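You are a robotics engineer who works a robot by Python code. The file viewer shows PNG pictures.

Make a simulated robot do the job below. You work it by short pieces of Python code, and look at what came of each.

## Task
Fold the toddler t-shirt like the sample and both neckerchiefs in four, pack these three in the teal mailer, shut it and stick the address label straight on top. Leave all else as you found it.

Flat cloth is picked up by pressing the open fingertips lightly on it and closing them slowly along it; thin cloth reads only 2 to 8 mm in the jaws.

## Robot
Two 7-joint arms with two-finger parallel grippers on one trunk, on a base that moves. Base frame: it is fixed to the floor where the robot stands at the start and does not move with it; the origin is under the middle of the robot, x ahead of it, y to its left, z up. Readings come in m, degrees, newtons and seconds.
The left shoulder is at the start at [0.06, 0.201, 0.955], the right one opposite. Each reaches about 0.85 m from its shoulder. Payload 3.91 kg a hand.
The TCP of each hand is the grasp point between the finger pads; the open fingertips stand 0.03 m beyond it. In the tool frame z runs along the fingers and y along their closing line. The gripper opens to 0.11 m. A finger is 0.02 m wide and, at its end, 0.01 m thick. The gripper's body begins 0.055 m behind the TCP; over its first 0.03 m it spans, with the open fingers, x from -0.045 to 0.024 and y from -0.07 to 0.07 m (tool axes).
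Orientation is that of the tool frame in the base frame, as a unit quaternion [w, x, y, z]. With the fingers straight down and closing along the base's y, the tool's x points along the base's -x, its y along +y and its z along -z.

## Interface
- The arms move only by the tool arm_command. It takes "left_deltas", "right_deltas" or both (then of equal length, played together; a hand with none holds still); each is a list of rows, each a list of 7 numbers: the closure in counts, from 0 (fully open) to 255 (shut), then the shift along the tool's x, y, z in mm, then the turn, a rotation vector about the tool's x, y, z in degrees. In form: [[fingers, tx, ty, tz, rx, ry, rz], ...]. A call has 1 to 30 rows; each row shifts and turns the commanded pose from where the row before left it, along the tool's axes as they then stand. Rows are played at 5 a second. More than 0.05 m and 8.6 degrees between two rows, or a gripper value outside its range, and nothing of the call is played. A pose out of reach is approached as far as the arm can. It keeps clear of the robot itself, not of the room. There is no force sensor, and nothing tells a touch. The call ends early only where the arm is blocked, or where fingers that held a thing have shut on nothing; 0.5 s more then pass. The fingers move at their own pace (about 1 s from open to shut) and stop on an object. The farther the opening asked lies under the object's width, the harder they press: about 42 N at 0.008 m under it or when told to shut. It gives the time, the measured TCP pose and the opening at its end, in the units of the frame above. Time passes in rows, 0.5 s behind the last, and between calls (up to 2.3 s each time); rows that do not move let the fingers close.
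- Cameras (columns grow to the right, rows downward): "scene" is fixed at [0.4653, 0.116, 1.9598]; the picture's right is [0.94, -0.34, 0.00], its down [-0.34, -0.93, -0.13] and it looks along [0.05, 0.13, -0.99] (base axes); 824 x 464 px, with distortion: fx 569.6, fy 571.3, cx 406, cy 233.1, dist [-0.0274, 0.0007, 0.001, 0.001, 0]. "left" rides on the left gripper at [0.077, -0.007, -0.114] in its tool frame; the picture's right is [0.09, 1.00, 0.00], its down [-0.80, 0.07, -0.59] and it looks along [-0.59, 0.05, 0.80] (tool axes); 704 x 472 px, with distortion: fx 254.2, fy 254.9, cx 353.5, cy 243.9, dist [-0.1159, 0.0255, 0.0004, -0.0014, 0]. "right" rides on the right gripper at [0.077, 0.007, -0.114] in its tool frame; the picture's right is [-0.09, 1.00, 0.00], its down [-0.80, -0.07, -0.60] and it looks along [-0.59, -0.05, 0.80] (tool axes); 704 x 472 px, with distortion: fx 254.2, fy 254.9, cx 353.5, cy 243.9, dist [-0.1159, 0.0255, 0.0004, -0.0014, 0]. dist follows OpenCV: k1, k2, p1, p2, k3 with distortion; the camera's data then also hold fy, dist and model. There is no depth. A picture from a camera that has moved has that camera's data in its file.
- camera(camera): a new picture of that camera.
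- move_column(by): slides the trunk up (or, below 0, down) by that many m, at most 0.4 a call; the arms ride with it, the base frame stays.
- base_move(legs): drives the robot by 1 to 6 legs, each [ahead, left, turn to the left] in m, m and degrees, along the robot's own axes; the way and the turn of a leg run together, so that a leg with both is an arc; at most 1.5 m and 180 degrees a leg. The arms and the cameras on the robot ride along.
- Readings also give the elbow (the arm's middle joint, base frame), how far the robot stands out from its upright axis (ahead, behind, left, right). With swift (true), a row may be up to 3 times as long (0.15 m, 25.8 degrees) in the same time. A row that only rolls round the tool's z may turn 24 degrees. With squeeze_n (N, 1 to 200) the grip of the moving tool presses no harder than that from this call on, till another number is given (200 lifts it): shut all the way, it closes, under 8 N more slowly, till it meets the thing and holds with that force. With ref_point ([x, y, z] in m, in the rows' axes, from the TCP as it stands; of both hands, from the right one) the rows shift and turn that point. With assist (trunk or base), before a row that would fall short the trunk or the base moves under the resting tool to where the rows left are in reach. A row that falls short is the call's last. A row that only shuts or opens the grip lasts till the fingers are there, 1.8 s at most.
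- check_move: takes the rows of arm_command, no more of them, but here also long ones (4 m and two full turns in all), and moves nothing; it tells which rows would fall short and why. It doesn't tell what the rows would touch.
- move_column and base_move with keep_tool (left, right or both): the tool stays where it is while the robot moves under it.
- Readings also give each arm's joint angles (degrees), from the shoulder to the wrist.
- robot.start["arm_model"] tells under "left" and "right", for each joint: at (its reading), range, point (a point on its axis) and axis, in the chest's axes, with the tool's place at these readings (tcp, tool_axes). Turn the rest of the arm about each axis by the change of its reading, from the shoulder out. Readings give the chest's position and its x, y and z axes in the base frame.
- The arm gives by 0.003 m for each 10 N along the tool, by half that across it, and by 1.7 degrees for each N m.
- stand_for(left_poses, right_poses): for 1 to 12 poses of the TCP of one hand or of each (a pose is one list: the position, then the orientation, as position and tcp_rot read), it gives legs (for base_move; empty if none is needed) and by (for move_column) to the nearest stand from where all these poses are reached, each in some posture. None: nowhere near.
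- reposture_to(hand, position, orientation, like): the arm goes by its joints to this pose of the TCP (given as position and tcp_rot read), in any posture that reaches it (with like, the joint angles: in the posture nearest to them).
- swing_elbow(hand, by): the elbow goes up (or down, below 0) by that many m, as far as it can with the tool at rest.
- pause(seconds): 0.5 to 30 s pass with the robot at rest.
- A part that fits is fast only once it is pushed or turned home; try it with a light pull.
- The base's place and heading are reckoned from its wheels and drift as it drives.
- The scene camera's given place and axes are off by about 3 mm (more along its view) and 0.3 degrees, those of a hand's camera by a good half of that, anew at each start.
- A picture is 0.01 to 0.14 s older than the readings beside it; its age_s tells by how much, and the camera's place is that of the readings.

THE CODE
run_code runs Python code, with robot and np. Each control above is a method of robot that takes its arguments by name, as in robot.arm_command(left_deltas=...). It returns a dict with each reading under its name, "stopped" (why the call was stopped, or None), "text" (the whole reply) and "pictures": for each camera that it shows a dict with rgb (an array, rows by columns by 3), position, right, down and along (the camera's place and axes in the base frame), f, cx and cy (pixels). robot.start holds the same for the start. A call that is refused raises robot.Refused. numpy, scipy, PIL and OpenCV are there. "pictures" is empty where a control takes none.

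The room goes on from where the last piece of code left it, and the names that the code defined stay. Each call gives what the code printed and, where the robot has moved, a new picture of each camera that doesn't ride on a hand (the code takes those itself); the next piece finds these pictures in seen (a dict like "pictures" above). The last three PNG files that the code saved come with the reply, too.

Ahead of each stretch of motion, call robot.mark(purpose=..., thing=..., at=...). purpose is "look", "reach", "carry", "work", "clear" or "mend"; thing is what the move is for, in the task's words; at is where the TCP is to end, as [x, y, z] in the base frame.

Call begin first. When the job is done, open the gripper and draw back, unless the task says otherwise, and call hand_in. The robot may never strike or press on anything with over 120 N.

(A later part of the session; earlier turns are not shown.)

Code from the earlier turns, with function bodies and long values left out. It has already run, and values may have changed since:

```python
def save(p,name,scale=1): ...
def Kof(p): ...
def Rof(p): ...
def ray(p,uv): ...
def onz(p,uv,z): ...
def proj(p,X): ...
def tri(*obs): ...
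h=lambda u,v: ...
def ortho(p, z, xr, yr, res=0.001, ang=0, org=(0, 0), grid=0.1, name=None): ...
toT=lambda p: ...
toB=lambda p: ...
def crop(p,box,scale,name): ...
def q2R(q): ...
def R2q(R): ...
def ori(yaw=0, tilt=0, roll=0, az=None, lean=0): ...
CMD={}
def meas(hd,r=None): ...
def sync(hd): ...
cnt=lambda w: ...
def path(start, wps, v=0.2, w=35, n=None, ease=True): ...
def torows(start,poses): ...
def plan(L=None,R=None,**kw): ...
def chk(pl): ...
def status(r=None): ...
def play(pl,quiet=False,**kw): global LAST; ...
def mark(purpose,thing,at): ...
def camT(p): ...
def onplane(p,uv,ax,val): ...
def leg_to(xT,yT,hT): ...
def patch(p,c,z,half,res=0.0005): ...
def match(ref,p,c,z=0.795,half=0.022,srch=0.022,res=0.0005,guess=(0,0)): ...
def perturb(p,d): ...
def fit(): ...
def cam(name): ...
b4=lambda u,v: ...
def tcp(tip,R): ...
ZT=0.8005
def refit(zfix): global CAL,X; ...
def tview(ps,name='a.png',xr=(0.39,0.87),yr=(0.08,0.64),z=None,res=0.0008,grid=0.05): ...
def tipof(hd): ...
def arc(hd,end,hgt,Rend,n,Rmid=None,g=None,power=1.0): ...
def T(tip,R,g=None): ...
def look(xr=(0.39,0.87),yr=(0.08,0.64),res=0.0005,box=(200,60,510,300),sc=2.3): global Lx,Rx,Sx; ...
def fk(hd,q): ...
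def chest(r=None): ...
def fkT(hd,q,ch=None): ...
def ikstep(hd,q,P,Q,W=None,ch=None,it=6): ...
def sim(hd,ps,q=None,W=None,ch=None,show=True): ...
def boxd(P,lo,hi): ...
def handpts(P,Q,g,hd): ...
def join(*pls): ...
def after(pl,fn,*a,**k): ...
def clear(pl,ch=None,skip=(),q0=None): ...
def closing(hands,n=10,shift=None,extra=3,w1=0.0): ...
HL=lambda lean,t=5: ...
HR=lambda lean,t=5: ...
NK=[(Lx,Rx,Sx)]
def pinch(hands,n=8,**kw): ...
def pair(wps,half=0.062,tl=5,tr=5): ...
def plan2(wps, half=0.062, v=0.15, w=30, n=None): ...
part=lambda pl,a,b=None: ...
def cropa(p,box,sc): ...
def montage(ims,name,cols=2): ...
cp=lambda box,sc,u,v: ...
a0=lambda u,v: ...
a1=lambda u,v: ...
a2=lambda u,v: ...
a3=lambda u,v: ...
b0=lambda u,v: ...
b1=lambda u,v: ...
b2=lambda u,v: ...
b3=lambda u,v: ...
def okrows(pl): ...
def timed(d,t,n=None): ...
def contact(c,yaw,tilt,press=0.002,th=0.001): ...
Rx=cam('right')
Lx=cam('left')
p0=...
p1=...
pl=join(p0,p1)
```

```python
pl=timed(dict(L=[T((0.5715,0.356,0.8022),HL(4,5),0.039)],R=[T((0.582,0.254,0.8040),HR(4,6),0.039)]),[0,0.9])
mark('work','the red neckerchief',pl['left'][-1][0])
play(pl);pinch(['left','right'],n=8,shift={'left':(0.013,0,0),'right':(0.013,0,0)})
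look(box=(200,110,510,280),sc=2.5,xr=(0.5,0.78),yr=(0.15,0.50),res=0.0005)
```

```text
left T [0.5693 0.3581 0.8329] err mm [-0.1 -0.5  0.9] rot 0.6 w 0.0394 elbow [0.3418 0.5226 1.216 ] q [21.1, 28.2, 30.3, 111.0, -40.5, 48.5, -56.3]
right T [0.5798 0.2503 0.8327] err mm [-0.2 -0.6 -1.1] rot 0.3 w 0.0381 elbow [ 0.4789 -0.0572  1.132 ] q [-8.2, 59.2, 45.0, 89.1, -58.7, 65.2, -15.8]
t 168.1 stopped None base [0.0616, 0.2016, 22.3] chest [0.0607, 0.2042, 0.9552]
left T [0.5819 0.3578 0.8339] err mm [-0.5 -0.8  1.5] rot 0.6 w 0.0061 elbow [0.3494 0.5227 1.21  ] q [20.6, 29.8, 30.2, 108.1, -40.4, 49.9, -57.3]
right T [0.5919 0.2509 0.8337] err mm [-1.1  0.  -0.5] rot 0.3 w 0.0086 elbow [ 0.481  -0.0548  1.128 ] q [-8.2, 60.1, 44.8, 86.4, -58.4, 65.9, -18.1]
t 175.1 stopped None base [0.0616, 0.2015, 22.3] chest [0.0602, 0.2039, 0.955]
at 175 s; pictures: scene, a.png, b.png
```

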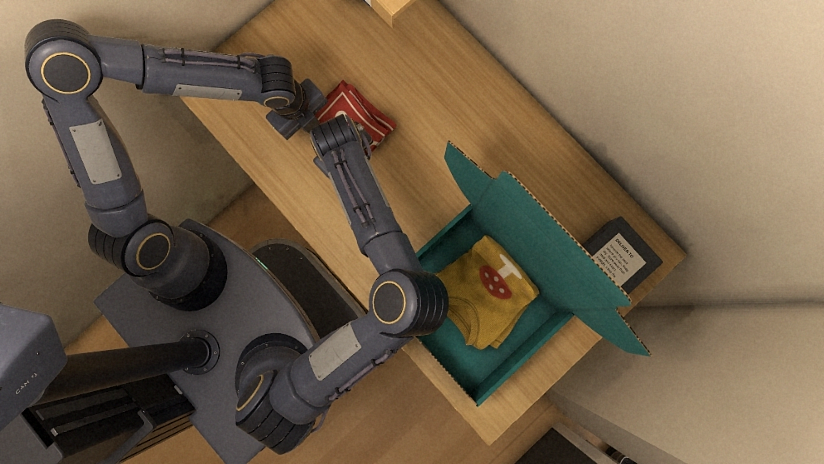

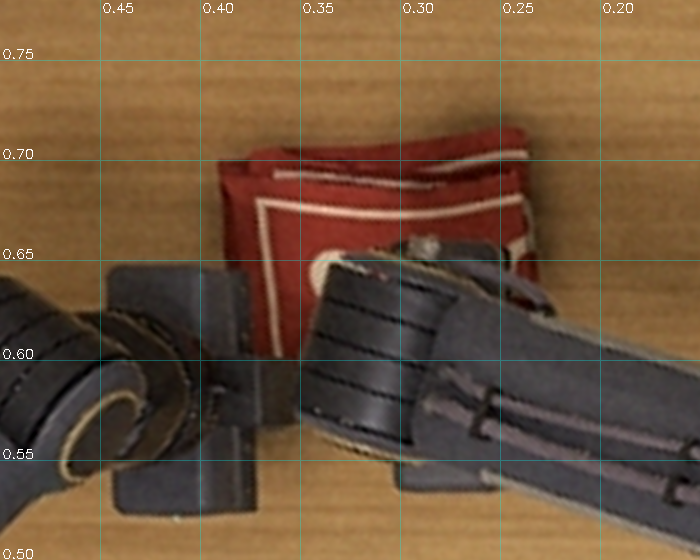

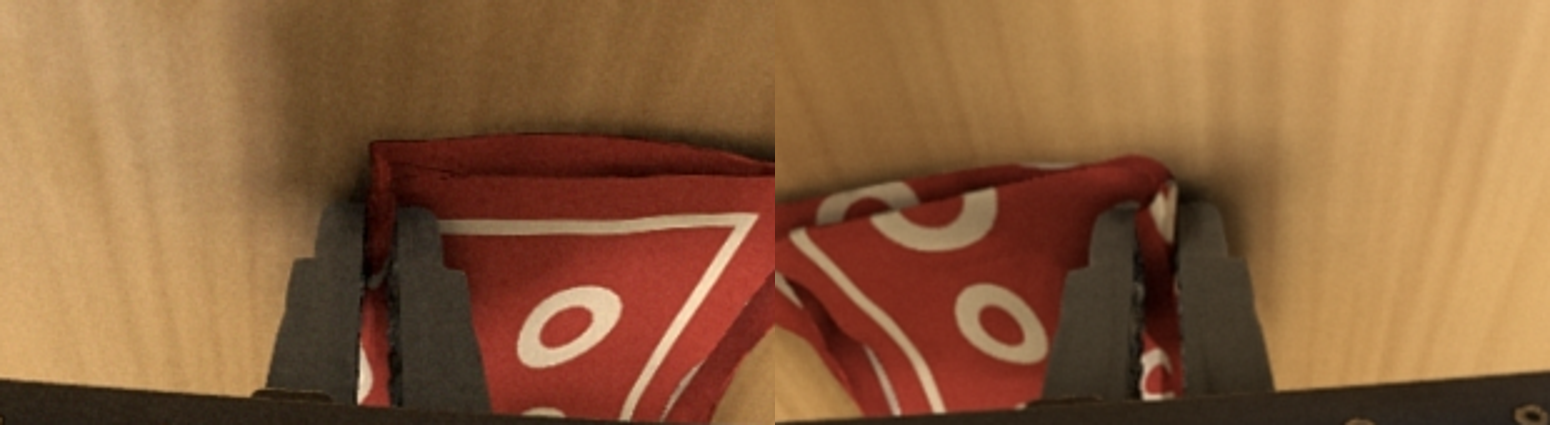

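```python
pl=plan2([(0.597,0.305,0.86,4,6,6),(0.59,0.29,0.95,3,6,6),(0.555,0.19,1.03,1,7,7),(0.53,0.05,1.05,0,8,8),(0.515,-0.11,1.04,0,9,8),(0.512,-0.133,0.98,0,8,8),(0.527,-0.133,0.937,0,8,8),(0.575,-0.133,0.908,3,8,8),(0.612,-0.133,0.878,7,8,8),(0.636,-0.133,0.853,14,8,8)],half=0.051,v=0.15)
clear(pl);chk(part(pl,0,30))
mark('carry','the red neckerchief',pl['left'][-1][0])
play(pl);look(box=(100,60,604,300),sc=1.6,xr=(0.42,0.75),yr=(-0.31,0.05),res=0.0004)
```

```text
left end q [-36.  70.  29.  53. -50.  68. -24.] elbow [0.4486 0.2297 1.127 ] max elbow y 0.523 wrist [ 0.5796 -0.0493  1.0788] err 0.0000
    {'tipZ': (17, 0), 'lid': (5, 28), 'wL': (43, 28), 'wB': (42, 28)}
right end q [ 56.  31.  54.  93. -42.  57. -83.] elbow [ 0.2886 -0.2725  1.176 ] max elbow y -0.055 wrist [ 0.5798 -0.2167  1.0788] err 0.0000
    {'tipZ': (18, 0), 'lid': (5, 28), 'wR': (40, 28), 'wB': (42, 28)}
    arms apart 29 0
rows [29, 29] every row is in reach
left T [ 0.629  -0.0776  0.8806] err mm [ 0.2  0.2 -1.2] rot 0.2 w 0.0054 elbow [0.4479 0.232  1.13  ] q [-35.9, 69.5, 28.7, 54.0, -49.7, 67.4, -23.2]
right T [ 0.6274 -0.1889  0.8775] err mm [-1.4 -0.7 -4.3] rot 0.3 w 0.0042 elbow [ 0.2869 -0.2737  1.176 ] q [56.9, 31.3, 54.6, 94.2, -41.7, 56.3, -83.0]
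t 182.1 stopped None base [0.0616, 0.2016, 22.3] chest [0.0617, 0.2023, 0.9547]
at 182 s; pictures: scene, a.png, b.png
```

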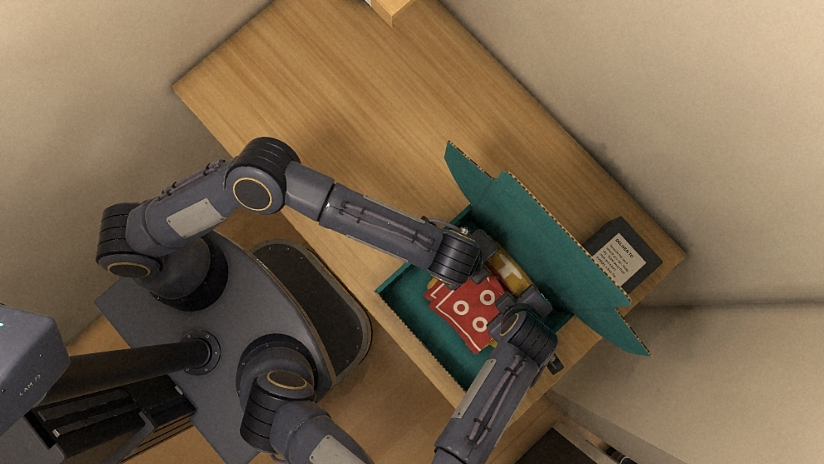

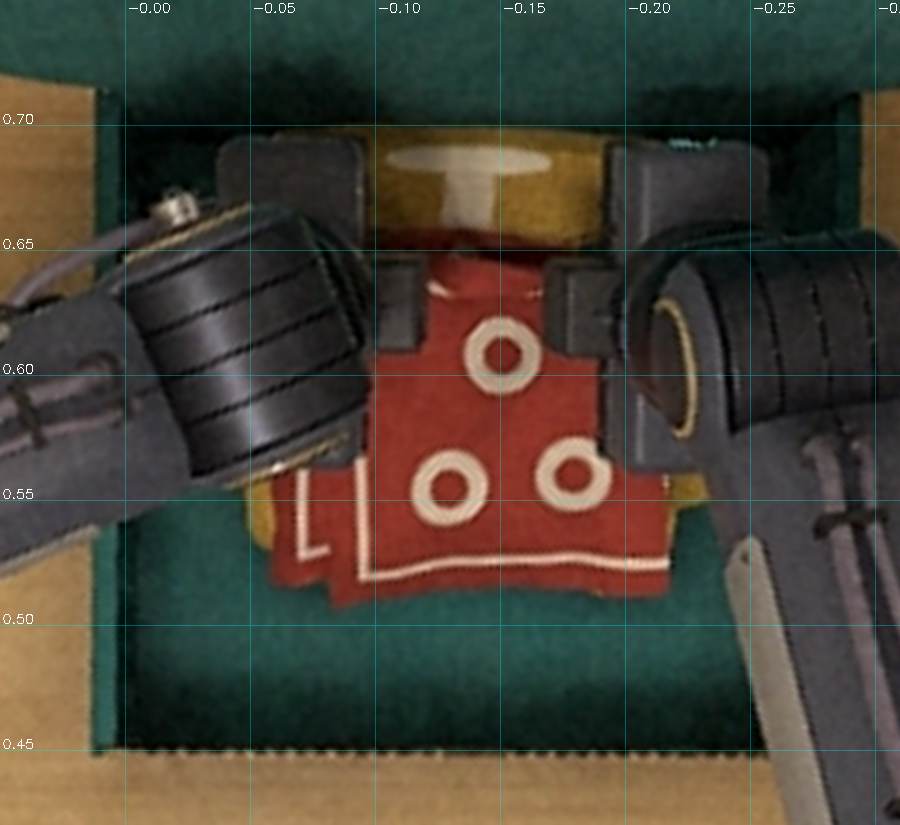

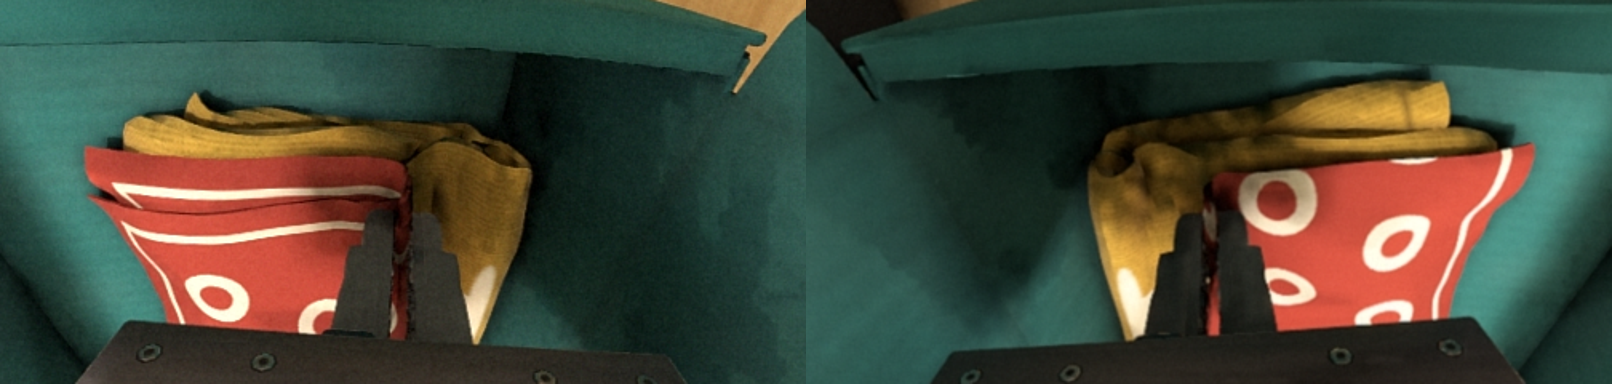

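```python
p1=plan2([(0.638,-0.133,0.855,17,8,8,0.022),(0.650,-0.133,0.853,25,8,8,0.024),(0.668,-0.133,0.854,33,8,8,0.024)],half=0.051,v=0.025)
p2=after(p1,timed,dict(L=[T((0.658,-0.08,0.885),HL(30,8),0.028),T((0.61,-0.03,0.955),HL(20,8),0.03)],R=[T((0.658,-0.184,0.885),HR(30,8),0.028),T((0.60,-0.18,0.96),HR(20,8),0.03)]),[0,0.5,1.2])
pl=join(p1,p2);clear(pl)
mark('clear','the red neckerchief',pl['left'][-1][0])
play(pl);look(box=(100,0,604,300),sc=1.6,xr=(0.42,0.75),yr=(-0.31,0.05),res=0.0004)
```

```text
left end q [-36.  52.  29.  67. -49.  70. -21.] elbow [0.4099 0.289  1.2028] max elbow y 0.289 wrist [0.5303 0.0027 1.1737] err 0.0000
    {'tipZ': (40, 6), 'lid': (5, 8), 'wL': (38, 7), 'wB': (10, 7)}
right end q [ 74.  14.  71.  96. -26.  60. -92.] elbow [ 0.2138 -0.2253  1.2349] max elbow y -0.225 wrist [ 0.5205 -0.2127  1.1787] err 0.0000
    {'tipZ': (40, 6), 'lid': (5, 8), 'wR': (35, 7), 'wB': (10, 7)}
    arms apart 36 2
left T [ 0.6    -0.0254  0.9816] err mm [ 0.1  0.4 -1.3] rot 0.3 w 0.0314 elbow [0.4087 0.2922 1.203 ] q [-35.5, 52.0, 29.1, 67.8, -49.2, 69.3, -20.4]
right T [ 0.5885 -0.1852  0.9834] err mm [-1.4 -1.  -4.5] rot 0.5 w 0.0314 elbow [ 0.2107 -0.2275  1.233 ] q [76.7, 14.8, 73.3, 96.9, -26.2, 59.1, -91.8]
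t 185.6 stopped None base [0.0616, 0.2015, 22.3] chest [0.0613, 0.2024, 0.9548]
at 186 s; pictures: scene, a.png, b.png
```

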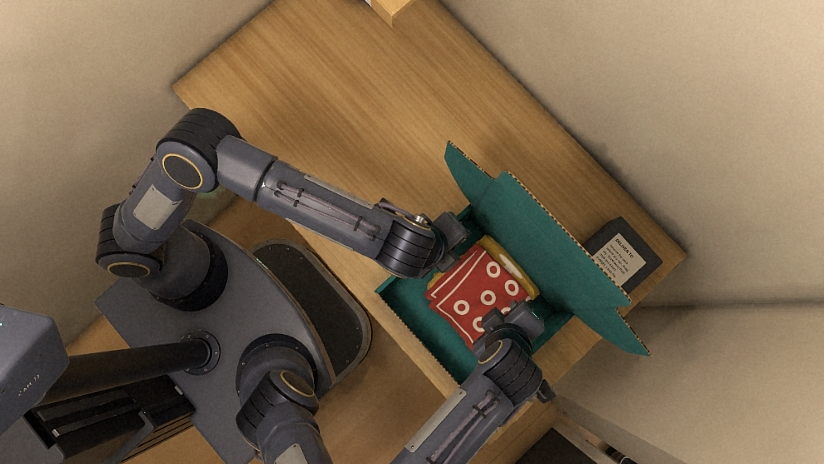

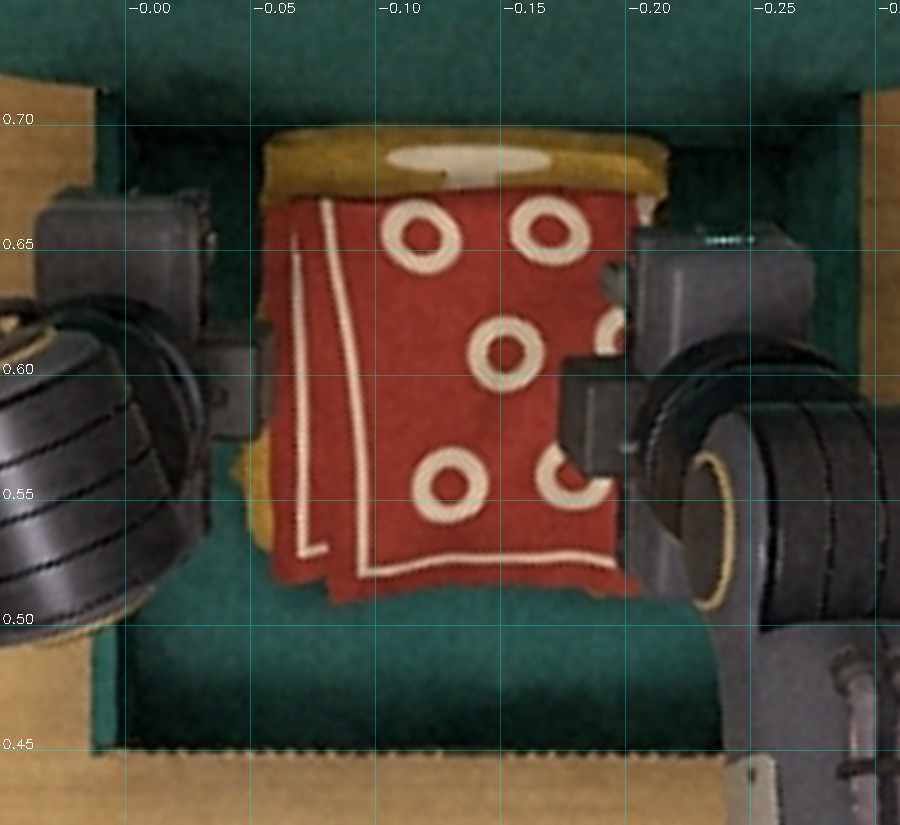

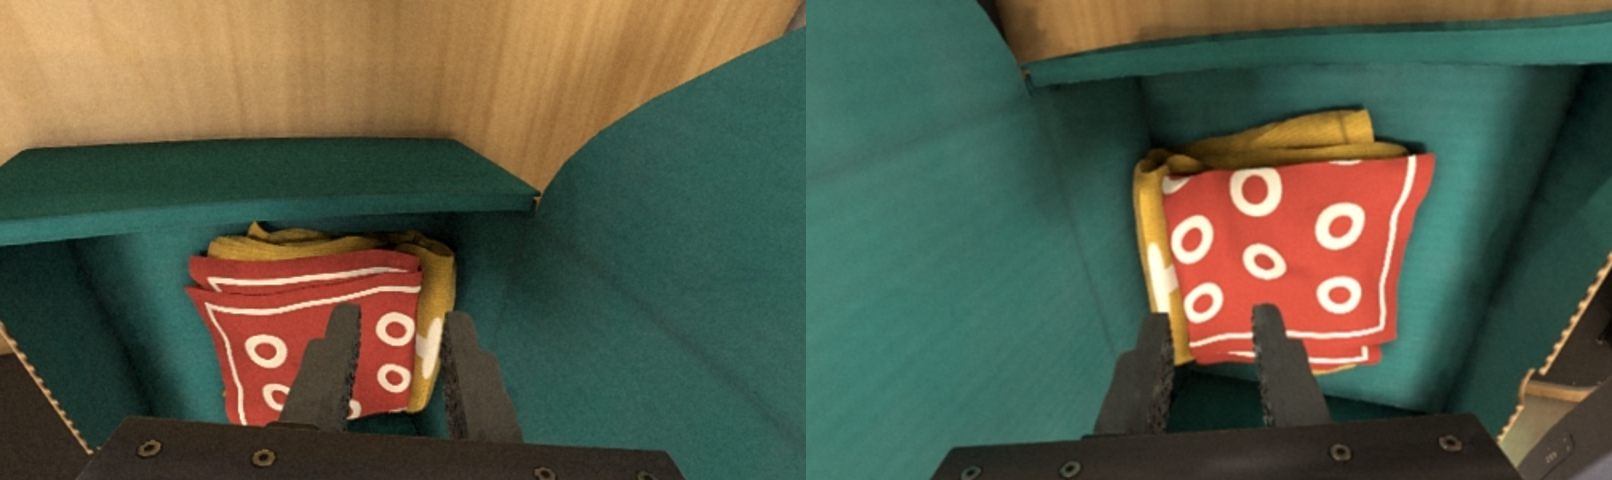

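```python
d=dict(L=[T((0.58,0.16,0.975),ori(-62,10,0,az=0,lean=12),0.035),T((0.66,0.42,0.93),ori(-28,25),0.036),T((0.832,0.468,ZT+0.03),ori(-10,36),0.036)],
       R=[T((0.56,-0.09,0.985),ori(80,12,0,az=0,lean=12),0.04),T((0.54,0.04,0.98),ori(65,25),0.05),T((0.54,0.14,0.96),ori(55,40),0.06)])
pl=timed(d,[0,0.9,2.2,3.5]);clear(pl);chk(pl)
```

```text
left end q [ 15.  44.   7.  73. -19.  27. -14.] elbow [0.4189 0.5057 1.1633] max elbow y 0.515 wrist [0.696  0.4919 1.0206] err 0.0000
    {'tipZ': (24, 19), 'lid': (48, 0), 'wL': (47, 0)}
right end q [ 37.  12.  68. 120. -19.  30. -18.] elbow [ 0.2491 -0.1926  1.2495] max elbow y -0.180 wrist [0.4534 0.0163 1.14  ] err 0.0000
    {}
    arms apart 95 0
rows [20, 20] every row is in reach
at 186 s; pictures: scene
```

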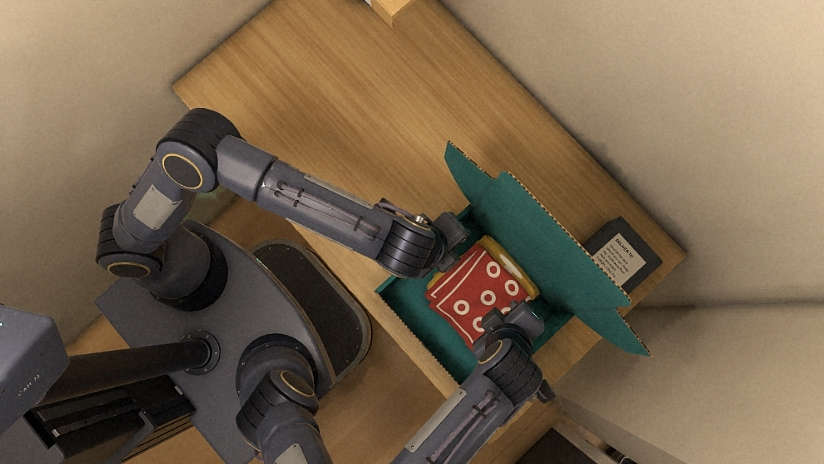

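```python
mark('reach','the blue neckerchief',pl['left'][-1][0])
play(part(pl,0,16),quiet=True);B1=cam('left')
play(part(pl,16));B2=cam('left');Sx=cam('scene')
crop(B1,(260,120,500,290),5,'a.png');crop(B2,(260,120,500,290),5,'b.png')
ortho(Sx,ZT+0.035,(0.42,0.75),(-0.31,0.05),res=0.0005,grid=0.05,name='c.png');
```

```text
left T [0.8132 0.4711 0.8539] err mm [-1.5  0.  -0.9] rot 0.2 w 0.0342 elbow [0.4161 0.5063 1.166 ] q [14.8, 43.3, 6.7, 73.8, -18.2, 26.7, -14.2]
right T [0.5275 0.1233 0.9795] err mm [-1.4 -0.9 -3.5] rot 0.3 w 0.0595 elbow [ 0.2427 -0.1887  1.252 ] q [38.5, 11.3, 68.0, 121.2, -16.6, 29.2, -19.7]
t 191.3 stopped None base [0.0616, 0.2015, 22.3] chest [0.0608, 0.2039, 0.9546]
at 191 s; pictures: scene, a.png, b.png, c.png
```

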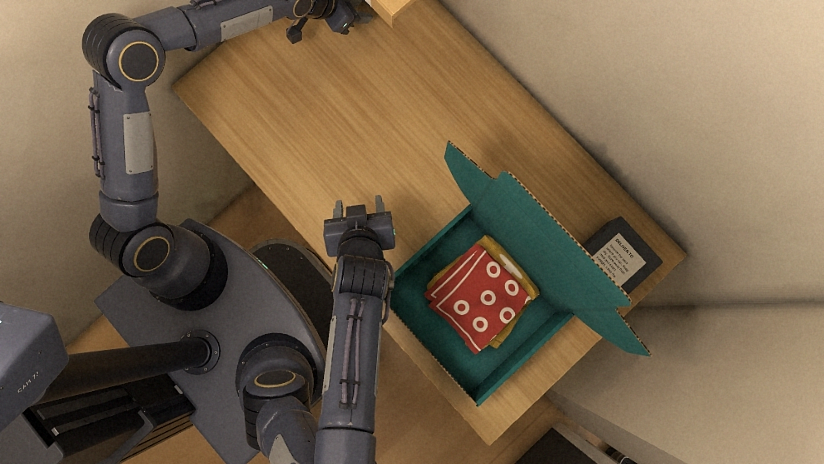

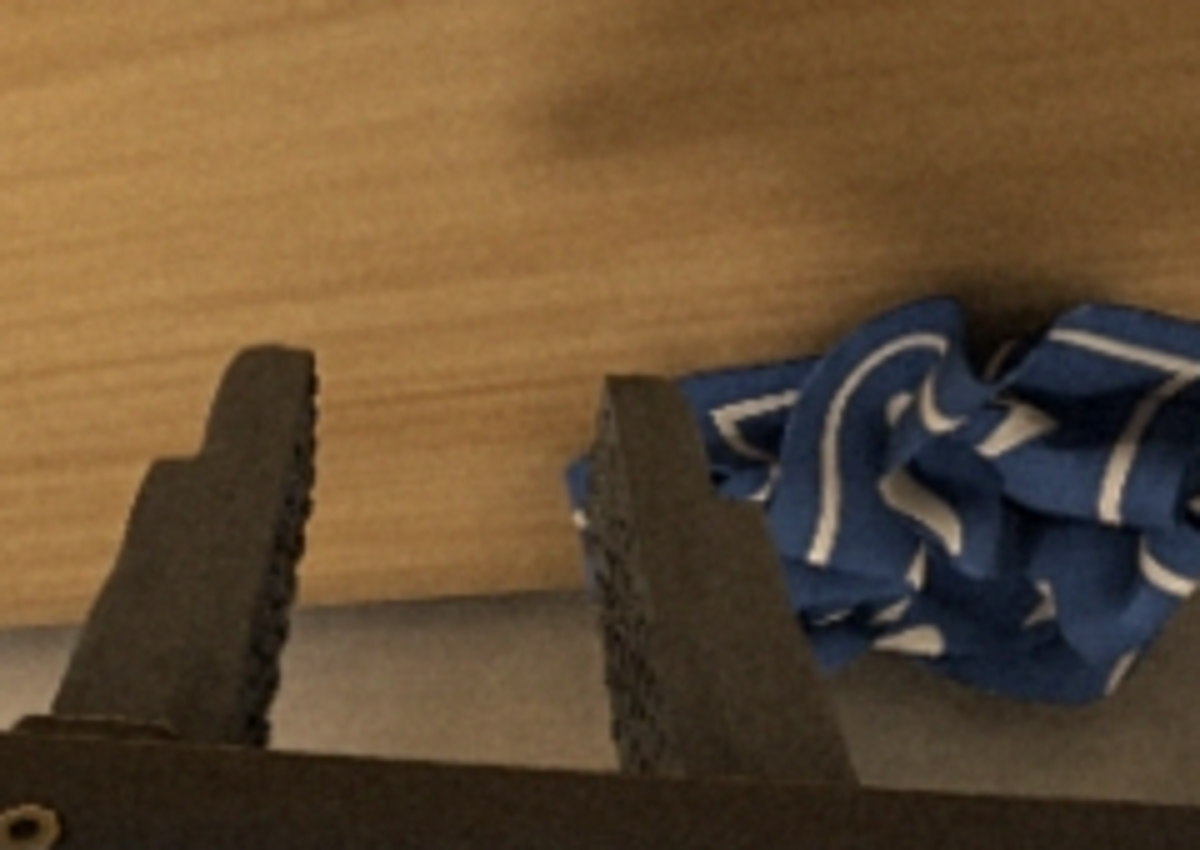

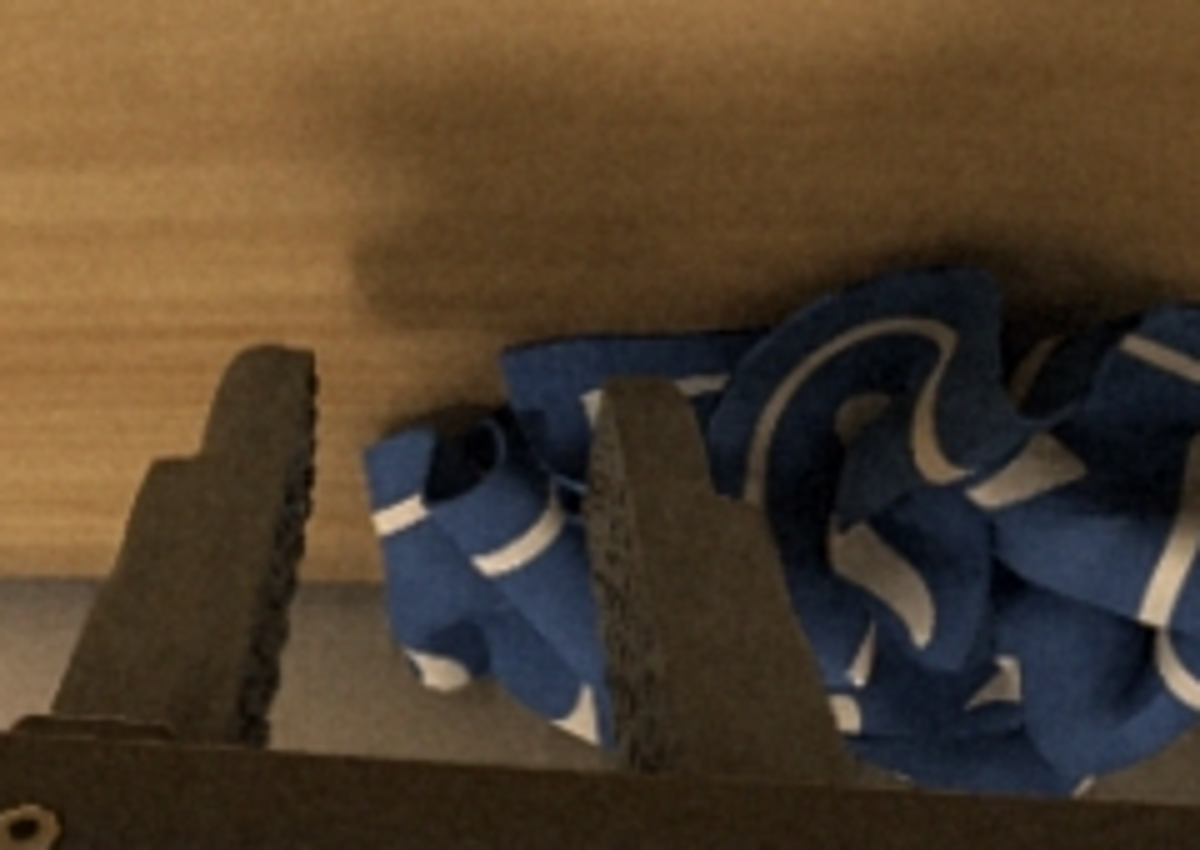

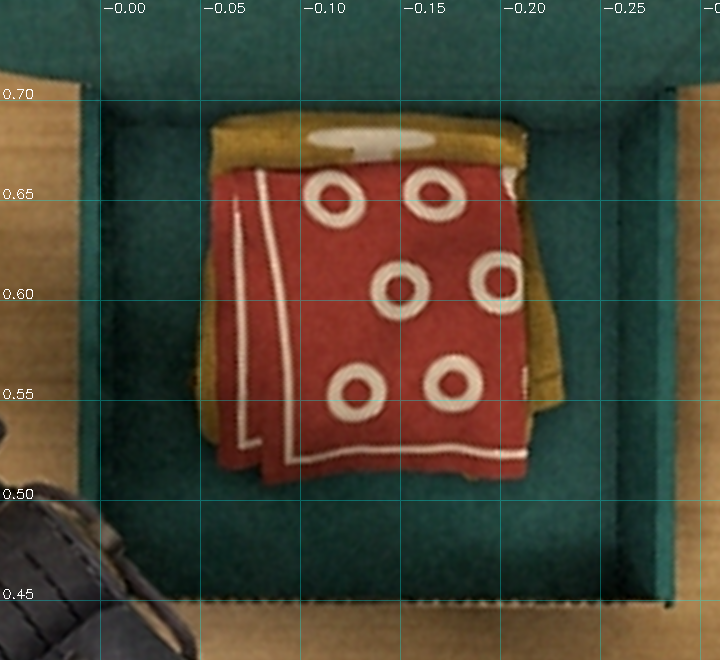

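```python
bb=lambda u,v:(B2,cp((260,120),5,u,v));ba=lambda u,v:(B1,cp((260,120),5,u,v))
print('tip',tri(bb(501,353),b0(58,413),b1(833,390)))
print('stripe',tri(bb(582,395),ba(710,412),b0(108,368),b1(880,341)))
print('fold R corner',tri(bb(365,450),ba(566,470),b0(104,505),b1(900,480)))
print('fold top',tri(bb(425,503),b0(103,462),b1(888,440)))
print('fold stripe',tri(bb(477,566),b0(172,474),b1(955,447)))
for uv in[(501,353),(515,405),(600,338),(750,332)]: print(onz(B2,bb(*uv)[1],ZT+0.001))
montage([cropa(NK[0][0],(470,90,560,180),8),cropa(NK[1][0],(395,85,485,175),8)],'a.png')
```

```text
tip (array([0.8563, 0.4712, 0.8036]), array([0.0013, 0.0002, 0.0014]))
stripe (array([0.8664, 0.483 , 0.8052]), array([0.0011, 0.0012, 0.0008, 0.0014]))
fold R corner (array([0.8852, 0.4447, 0.806 ]), array([0.0016, 0.0016, 0.0008, 0.0024]))
fold top (array([0.8551, 0.4652, 0.8271]), array([0.0059, 0.0025, 0.0035]))
fold stripe (array([0.8703, 0.4675, 0.8334]), array([0.0013, 0.0002, 0.0012]))
[0.8612 0.4695 0.8015]
[0.879  0.4704 0.8015]
[0.8567 0.4852 0.8015]
[0.8549 0.5078 0.8015]
at 191 s; pictures: a.png
```

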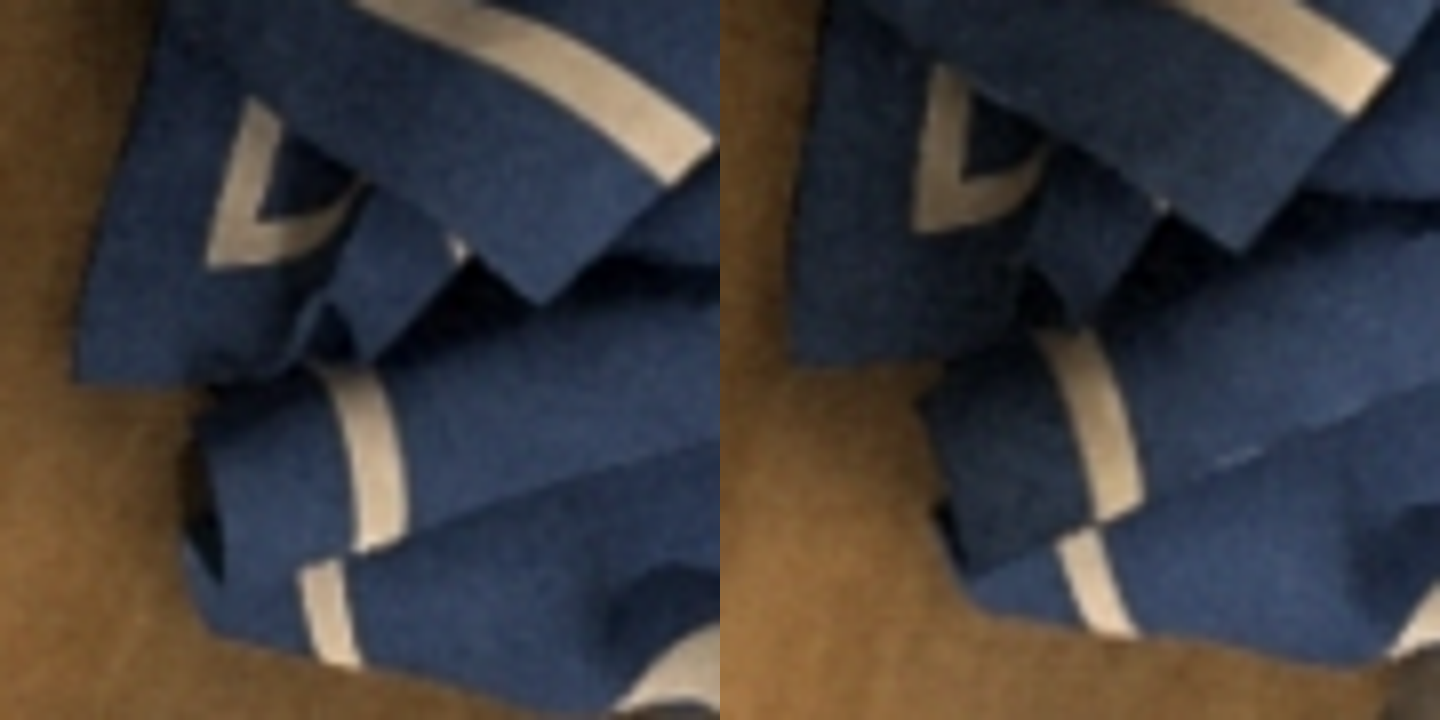

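```python
yw=-20;cdir=np.array([-np.sin(np.radians(yw)),np.cos(np.radians(yw))])
tl,Rl=contact(np.array([0.8615,0.493])-0.018*cdir,yw,36,press=0.001)
p0=timed(dict(L=[T(tl+[-0.012,0.003,0.014],Rl,0.036),T(tl,Rl,0.036)]),[0,0.5,1.1])
p1=after(p0,timed,dict(L=[T(tl+[-0.04,-0.004,0],Rl,0.036)]),[0,1.0])
clear(join(p0,p1));chk(join(p0,p1))
mark('reach','the blue neckerchief',p0['left'][-1][0])
play(p0);B3=cam('left');crop(B3,(260,120,460,290),5,'a.png')
```

```text
left end q [ 24.  46.  16.  73. -17.  29. -29.] elbow [0.4171 0.5381 1.1404] max elbow y 0.538 wrist [0.6931 0.5165 0.9965] err 0.0000
    {'wallL': (40, 12), 'tipZ': (0, 6)}
    arms apart 273 0
rows [13] every row is in reach
left T [0.8456 0.4796 0.8318] err mm [-0.8  0.3  1.2] rot 0.6 w 0.0342 elbow [0.4401 0.5332 1.114 ] q [22.5, 52.4, 18.3, 61.0, -19.3, 34.2, -29.0]
right T [0.5276 0.1231 0.9795] err mm [-1.3 -1.1 -3.5] rot 0.3 w 0.0595 elbow [ 0.2427 -0.1887  1.252 ] q [38.5, 11.4, 67.9, 121.2, -16.7, 29.2, -19.7]
t 193.2 stopped None base [0.0616, 0.2016, 22.3] chest [0.0606, 0.2038, 0.955]
at 193 s; pictures: scene, a.png
```

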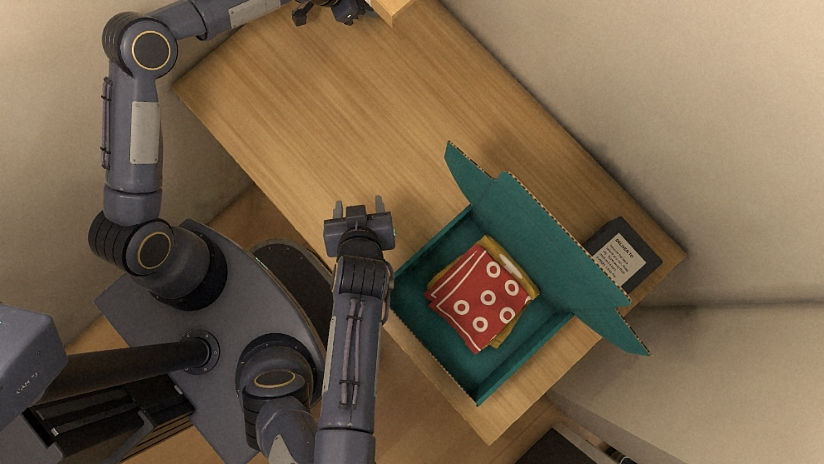

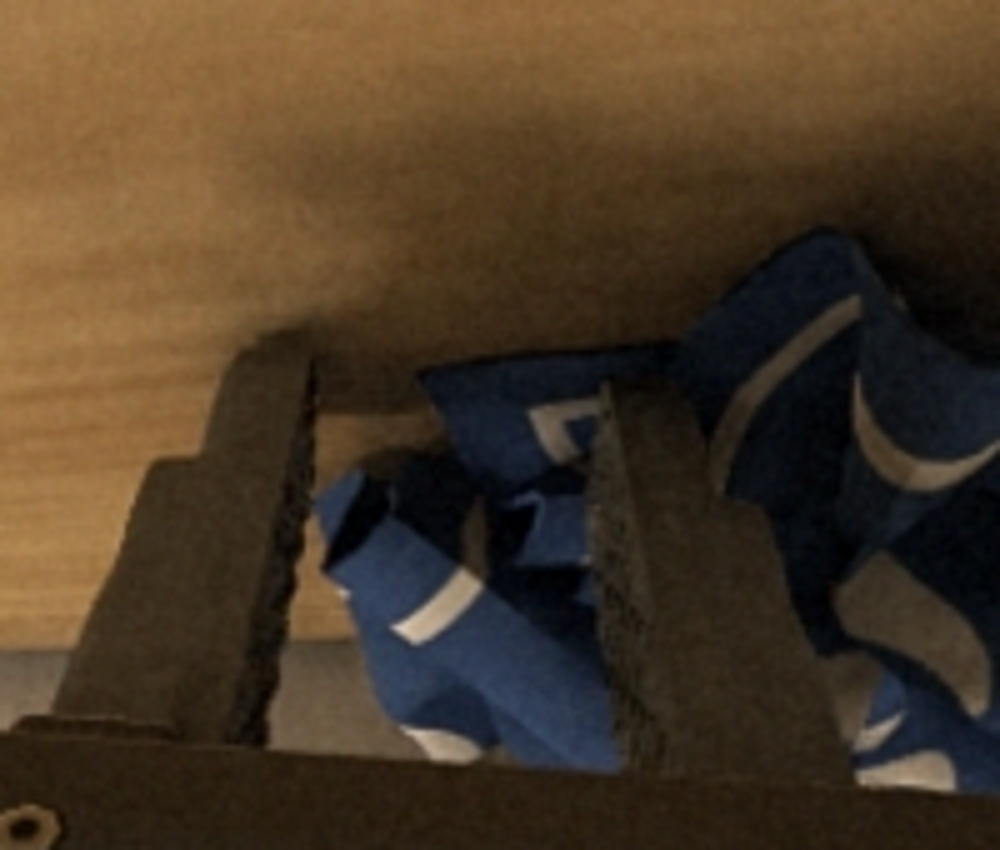

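```python
mark('work','the blue neckerchief',p1['left'][-1][0])
play(p1);B4=cam('left');crop(B4,(260,120,460,290),5,'a.png')
```

```text
left T [0.8063 0.4752 0.8317] err mm [-0.1 -0.2  1.1] rot 0.6 w 0.0342 elbow [0.4134 0.542  1.141 ] q [24.6, 46.0, 17.9, 73.5, -19.2, 28.0, -28.0]
right T [0.5277 0.123  0.9795] err mm [-1.2 -1.2 -3.5] rot 0.3 w 0.0595 elbow [ 0.2427 -0.1887  1.252 ] q [38.5, 11.4, 67.9, 121.2, -16.7, 29.2, -19.7]
t 194.6 stopped None base [0.0616, 0.2015, 22.3] chest [0.0607, 0.2038, 0.955]
at 195 s; pictures: scene, a.png
```

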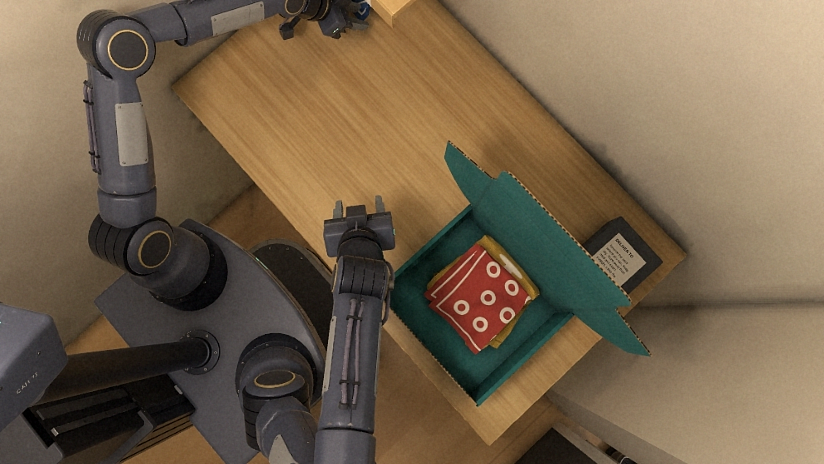

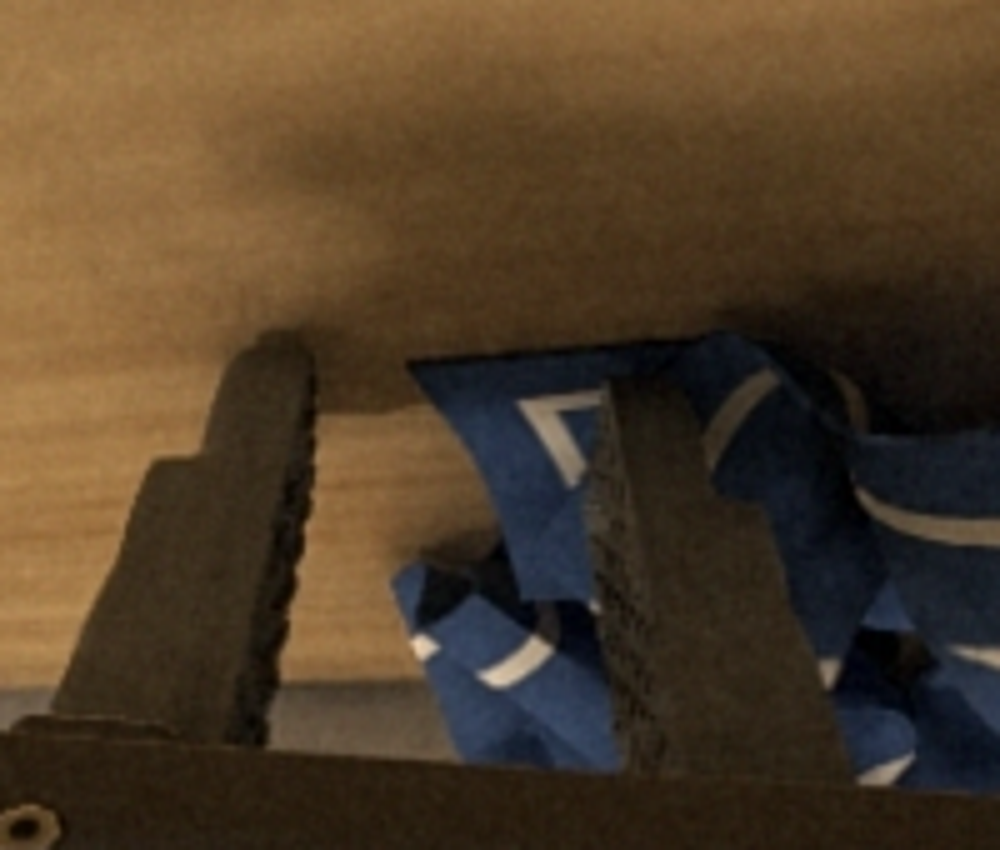

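```python
pinch(['left'],n=7,shift={'left':(-0.008,0,-0.0006)})
B5=cam('left');crop(B5,(260,120,460,290),4,'c.png')
d=dict(L=[T((0.79,0.46,0.83),ori(-20,37)),T((0.70,0.42,0.92),ori(-20,34)),T((0.635,0.37,1.07),ori(-20,30)),T((0.62,0.35,1.19),ori(-20,30))])
pl=timed(d,[0,0.5,1.3,2.3,3.2]);clear(pl);chk(pl)
```

```text
left T [0.799  0.4749 0.8317] err mm [ 0.6 -0.4  1.3] rot 0.7 w 0.0 elbow [0.4088 0.5439 1.145 ] q [25.2, 45.0, 18.1, 75.5, -18.9, 27.0, -28.0]
right T [0.5277 0.123  0.9795] err mm [-1.2 -1.2 -3.5] rot 0.3 w 0.0595 elbow [ 0.2427 -0.1887  1.252 ] q [38.5, 11.4, 67.9, 121.2, -16.7, 29.2, -19.7]
t 196.6 stopped None base [0.0616, 0.2016, 22.3] chest [0.0606, 0.2038, 0.955]
left end q [  1.   8.  28.  67. -23.  83.  -1.] elbow [0.2387 0.4825 1.2694] max elbow y 0.544 wrist [0.5096 0.3901 1.3935] err 0.0000
    {'wallL': (34, 0), 'tipZ': (3, 0)}
    arms apart 209 10
rows [17] every row is in reach
at 197 s; pictures: scene, c.png
```

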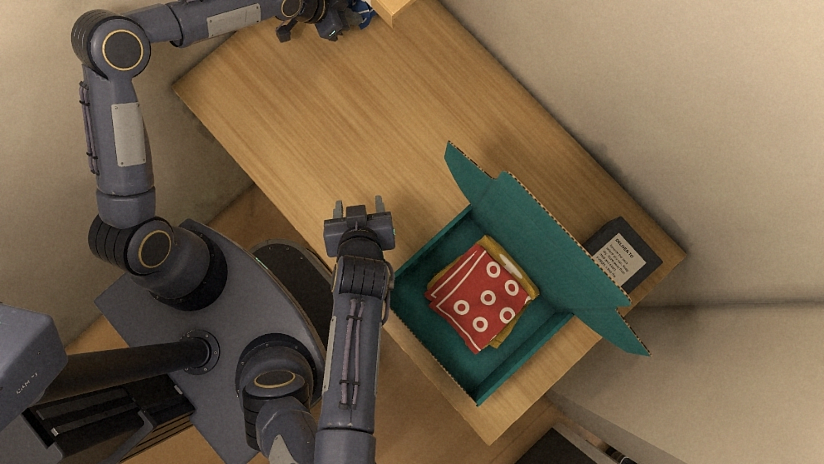

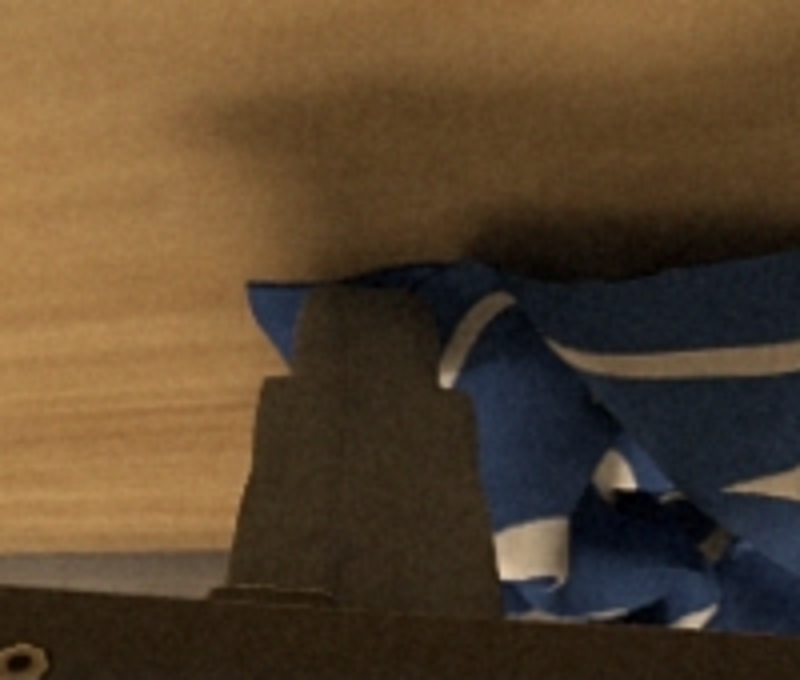

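```python
print('tip',onz(B5,cp((260,120),4,247,283),ZT+0.002),'now',tipof('left'))
t0=tipof('left');Rl=ori(-20,33,2)
mark('mend','the blue neckerchief',CMD['left'][0])
play(timed(dict(L=[T(t0+[-0.003,0,0.009],ori(-20,35,0),0.0),T(t0+[-0.004,0,0.014],Rl,0.042),T(t0+[-0.004,0,0.0141],Rl,0.042)]),[0,0.3,0.9,1.1]))
B6=cam('left');crop(B6,(260,120,460,290),5,'a.png')
ortho(B6,ZT+0.002,(0.78,0.88),(0.42,0.54),res=0.00015,grid=0.01,name='b.png');
```

```text
tip [0.8022 0.4532 0.8025] now [0.8149 0.4693 0.8061]
left T [0.7942 0.4739 0.8441] err mm [-1.   0.  -1.3] rot 0.2 w 0.0419 elbow [0.4078 0.5281 1.1591] q [20.9, 43.0, 13.9, 75.2, -20.7, 30.6, -23.5]
right T [0.5278 0.1231 0.9796] err mm [-1.1 -1.1 -3.4] rot 0.3 w 0.0595 elbow [ 0.2427 -0.1887  1.252 ] q [38.5, 11.3, 67.9, 121.2, -16.7, 29.2, -19.7]
t 198.1 stopped None base [0.0616, 0.2015, 22.3] chest [0.0608, 0.204, 0.9549]
at 198 s; pictures: scene, a.png, b.png
```

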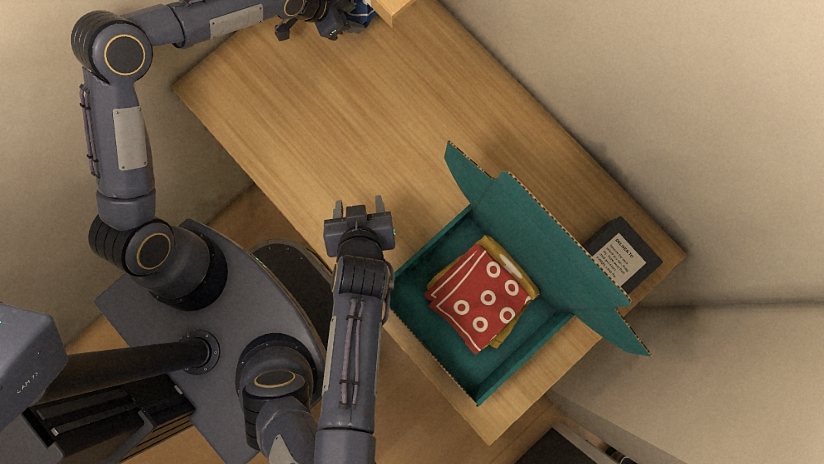

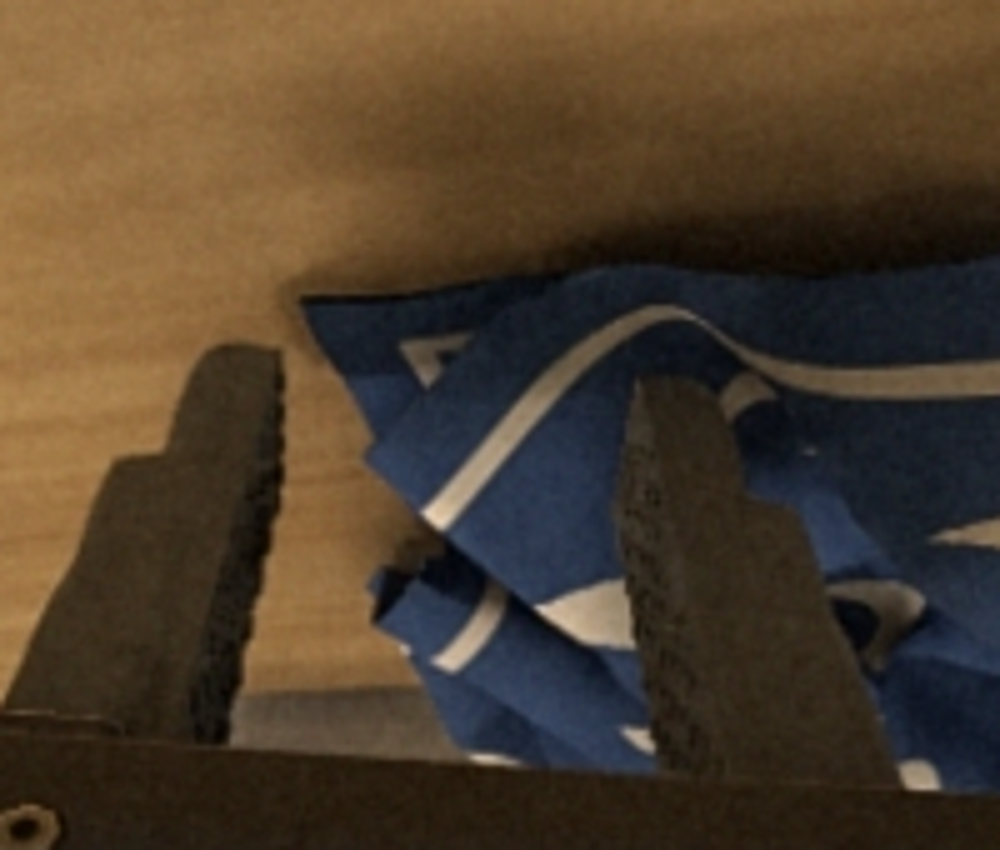

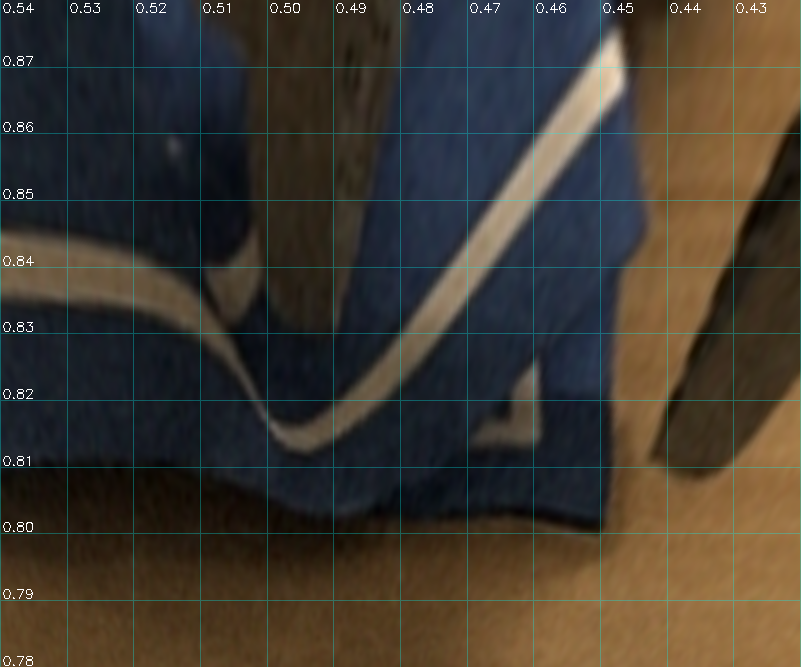

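```python
yw=-15;cdir=np.array([-np.sin(np.radians(yw)),np.cos(np.radians(yw))])
tl,_=contact(np.array([0.808,0.4535])-0.021*cdir,yw,36,press=0.0005);Rl=ori(yw,36,-2)
p0=timed(dict(L=[T(tl+[-0.024,0.004,0.010],Rl),T(tl+[-0.008,0.001,0.005],Rl),T(tl,Rl)]),[0,0.7,1.1,1.5])
clear(p0)
mark('mend','the blue neckerchief',p0['left'][-1][0])
play(p0);B7=cam('left');crop(B7,(260,120,460,290),5,'a.png')
```

```text
left end q [ 18.  44.  12.  79. -20.  24. -17.] elbow [0.4161 0.5171 1.1592] max elbow y 0.526 wrist [0.6791 0.4747 0.9969] err 0.0000
    {'tipZ': (0, 8)}
    arms apart 276 8
left T [0.7924 0.4362 0.8319] err mm [-1.3 -0.4  0.8] rot 0.3 w 0.0419 elbow [0.4131 0.5173 1.162 ] q [17.7, 43.4, 12.0, 80.3, -19.7, 22.8, -17.4]
right T [0.5275 0.1229 0.9796] err mm [-1.4 -1.3 -3.4] rot 0.3 w 0.0595 elbow [ 0.2427 -0.1887  1.252 ] q [38.5, 11.4, 67.9, 121.2, -16.7, 29.2, -19.7]
t 200.1 stopped None base [0.0616, 0.2015, 22.3] chest [0.0606, 0.2036, 0.955]
at 200 s; pictures: scene, a.png
```

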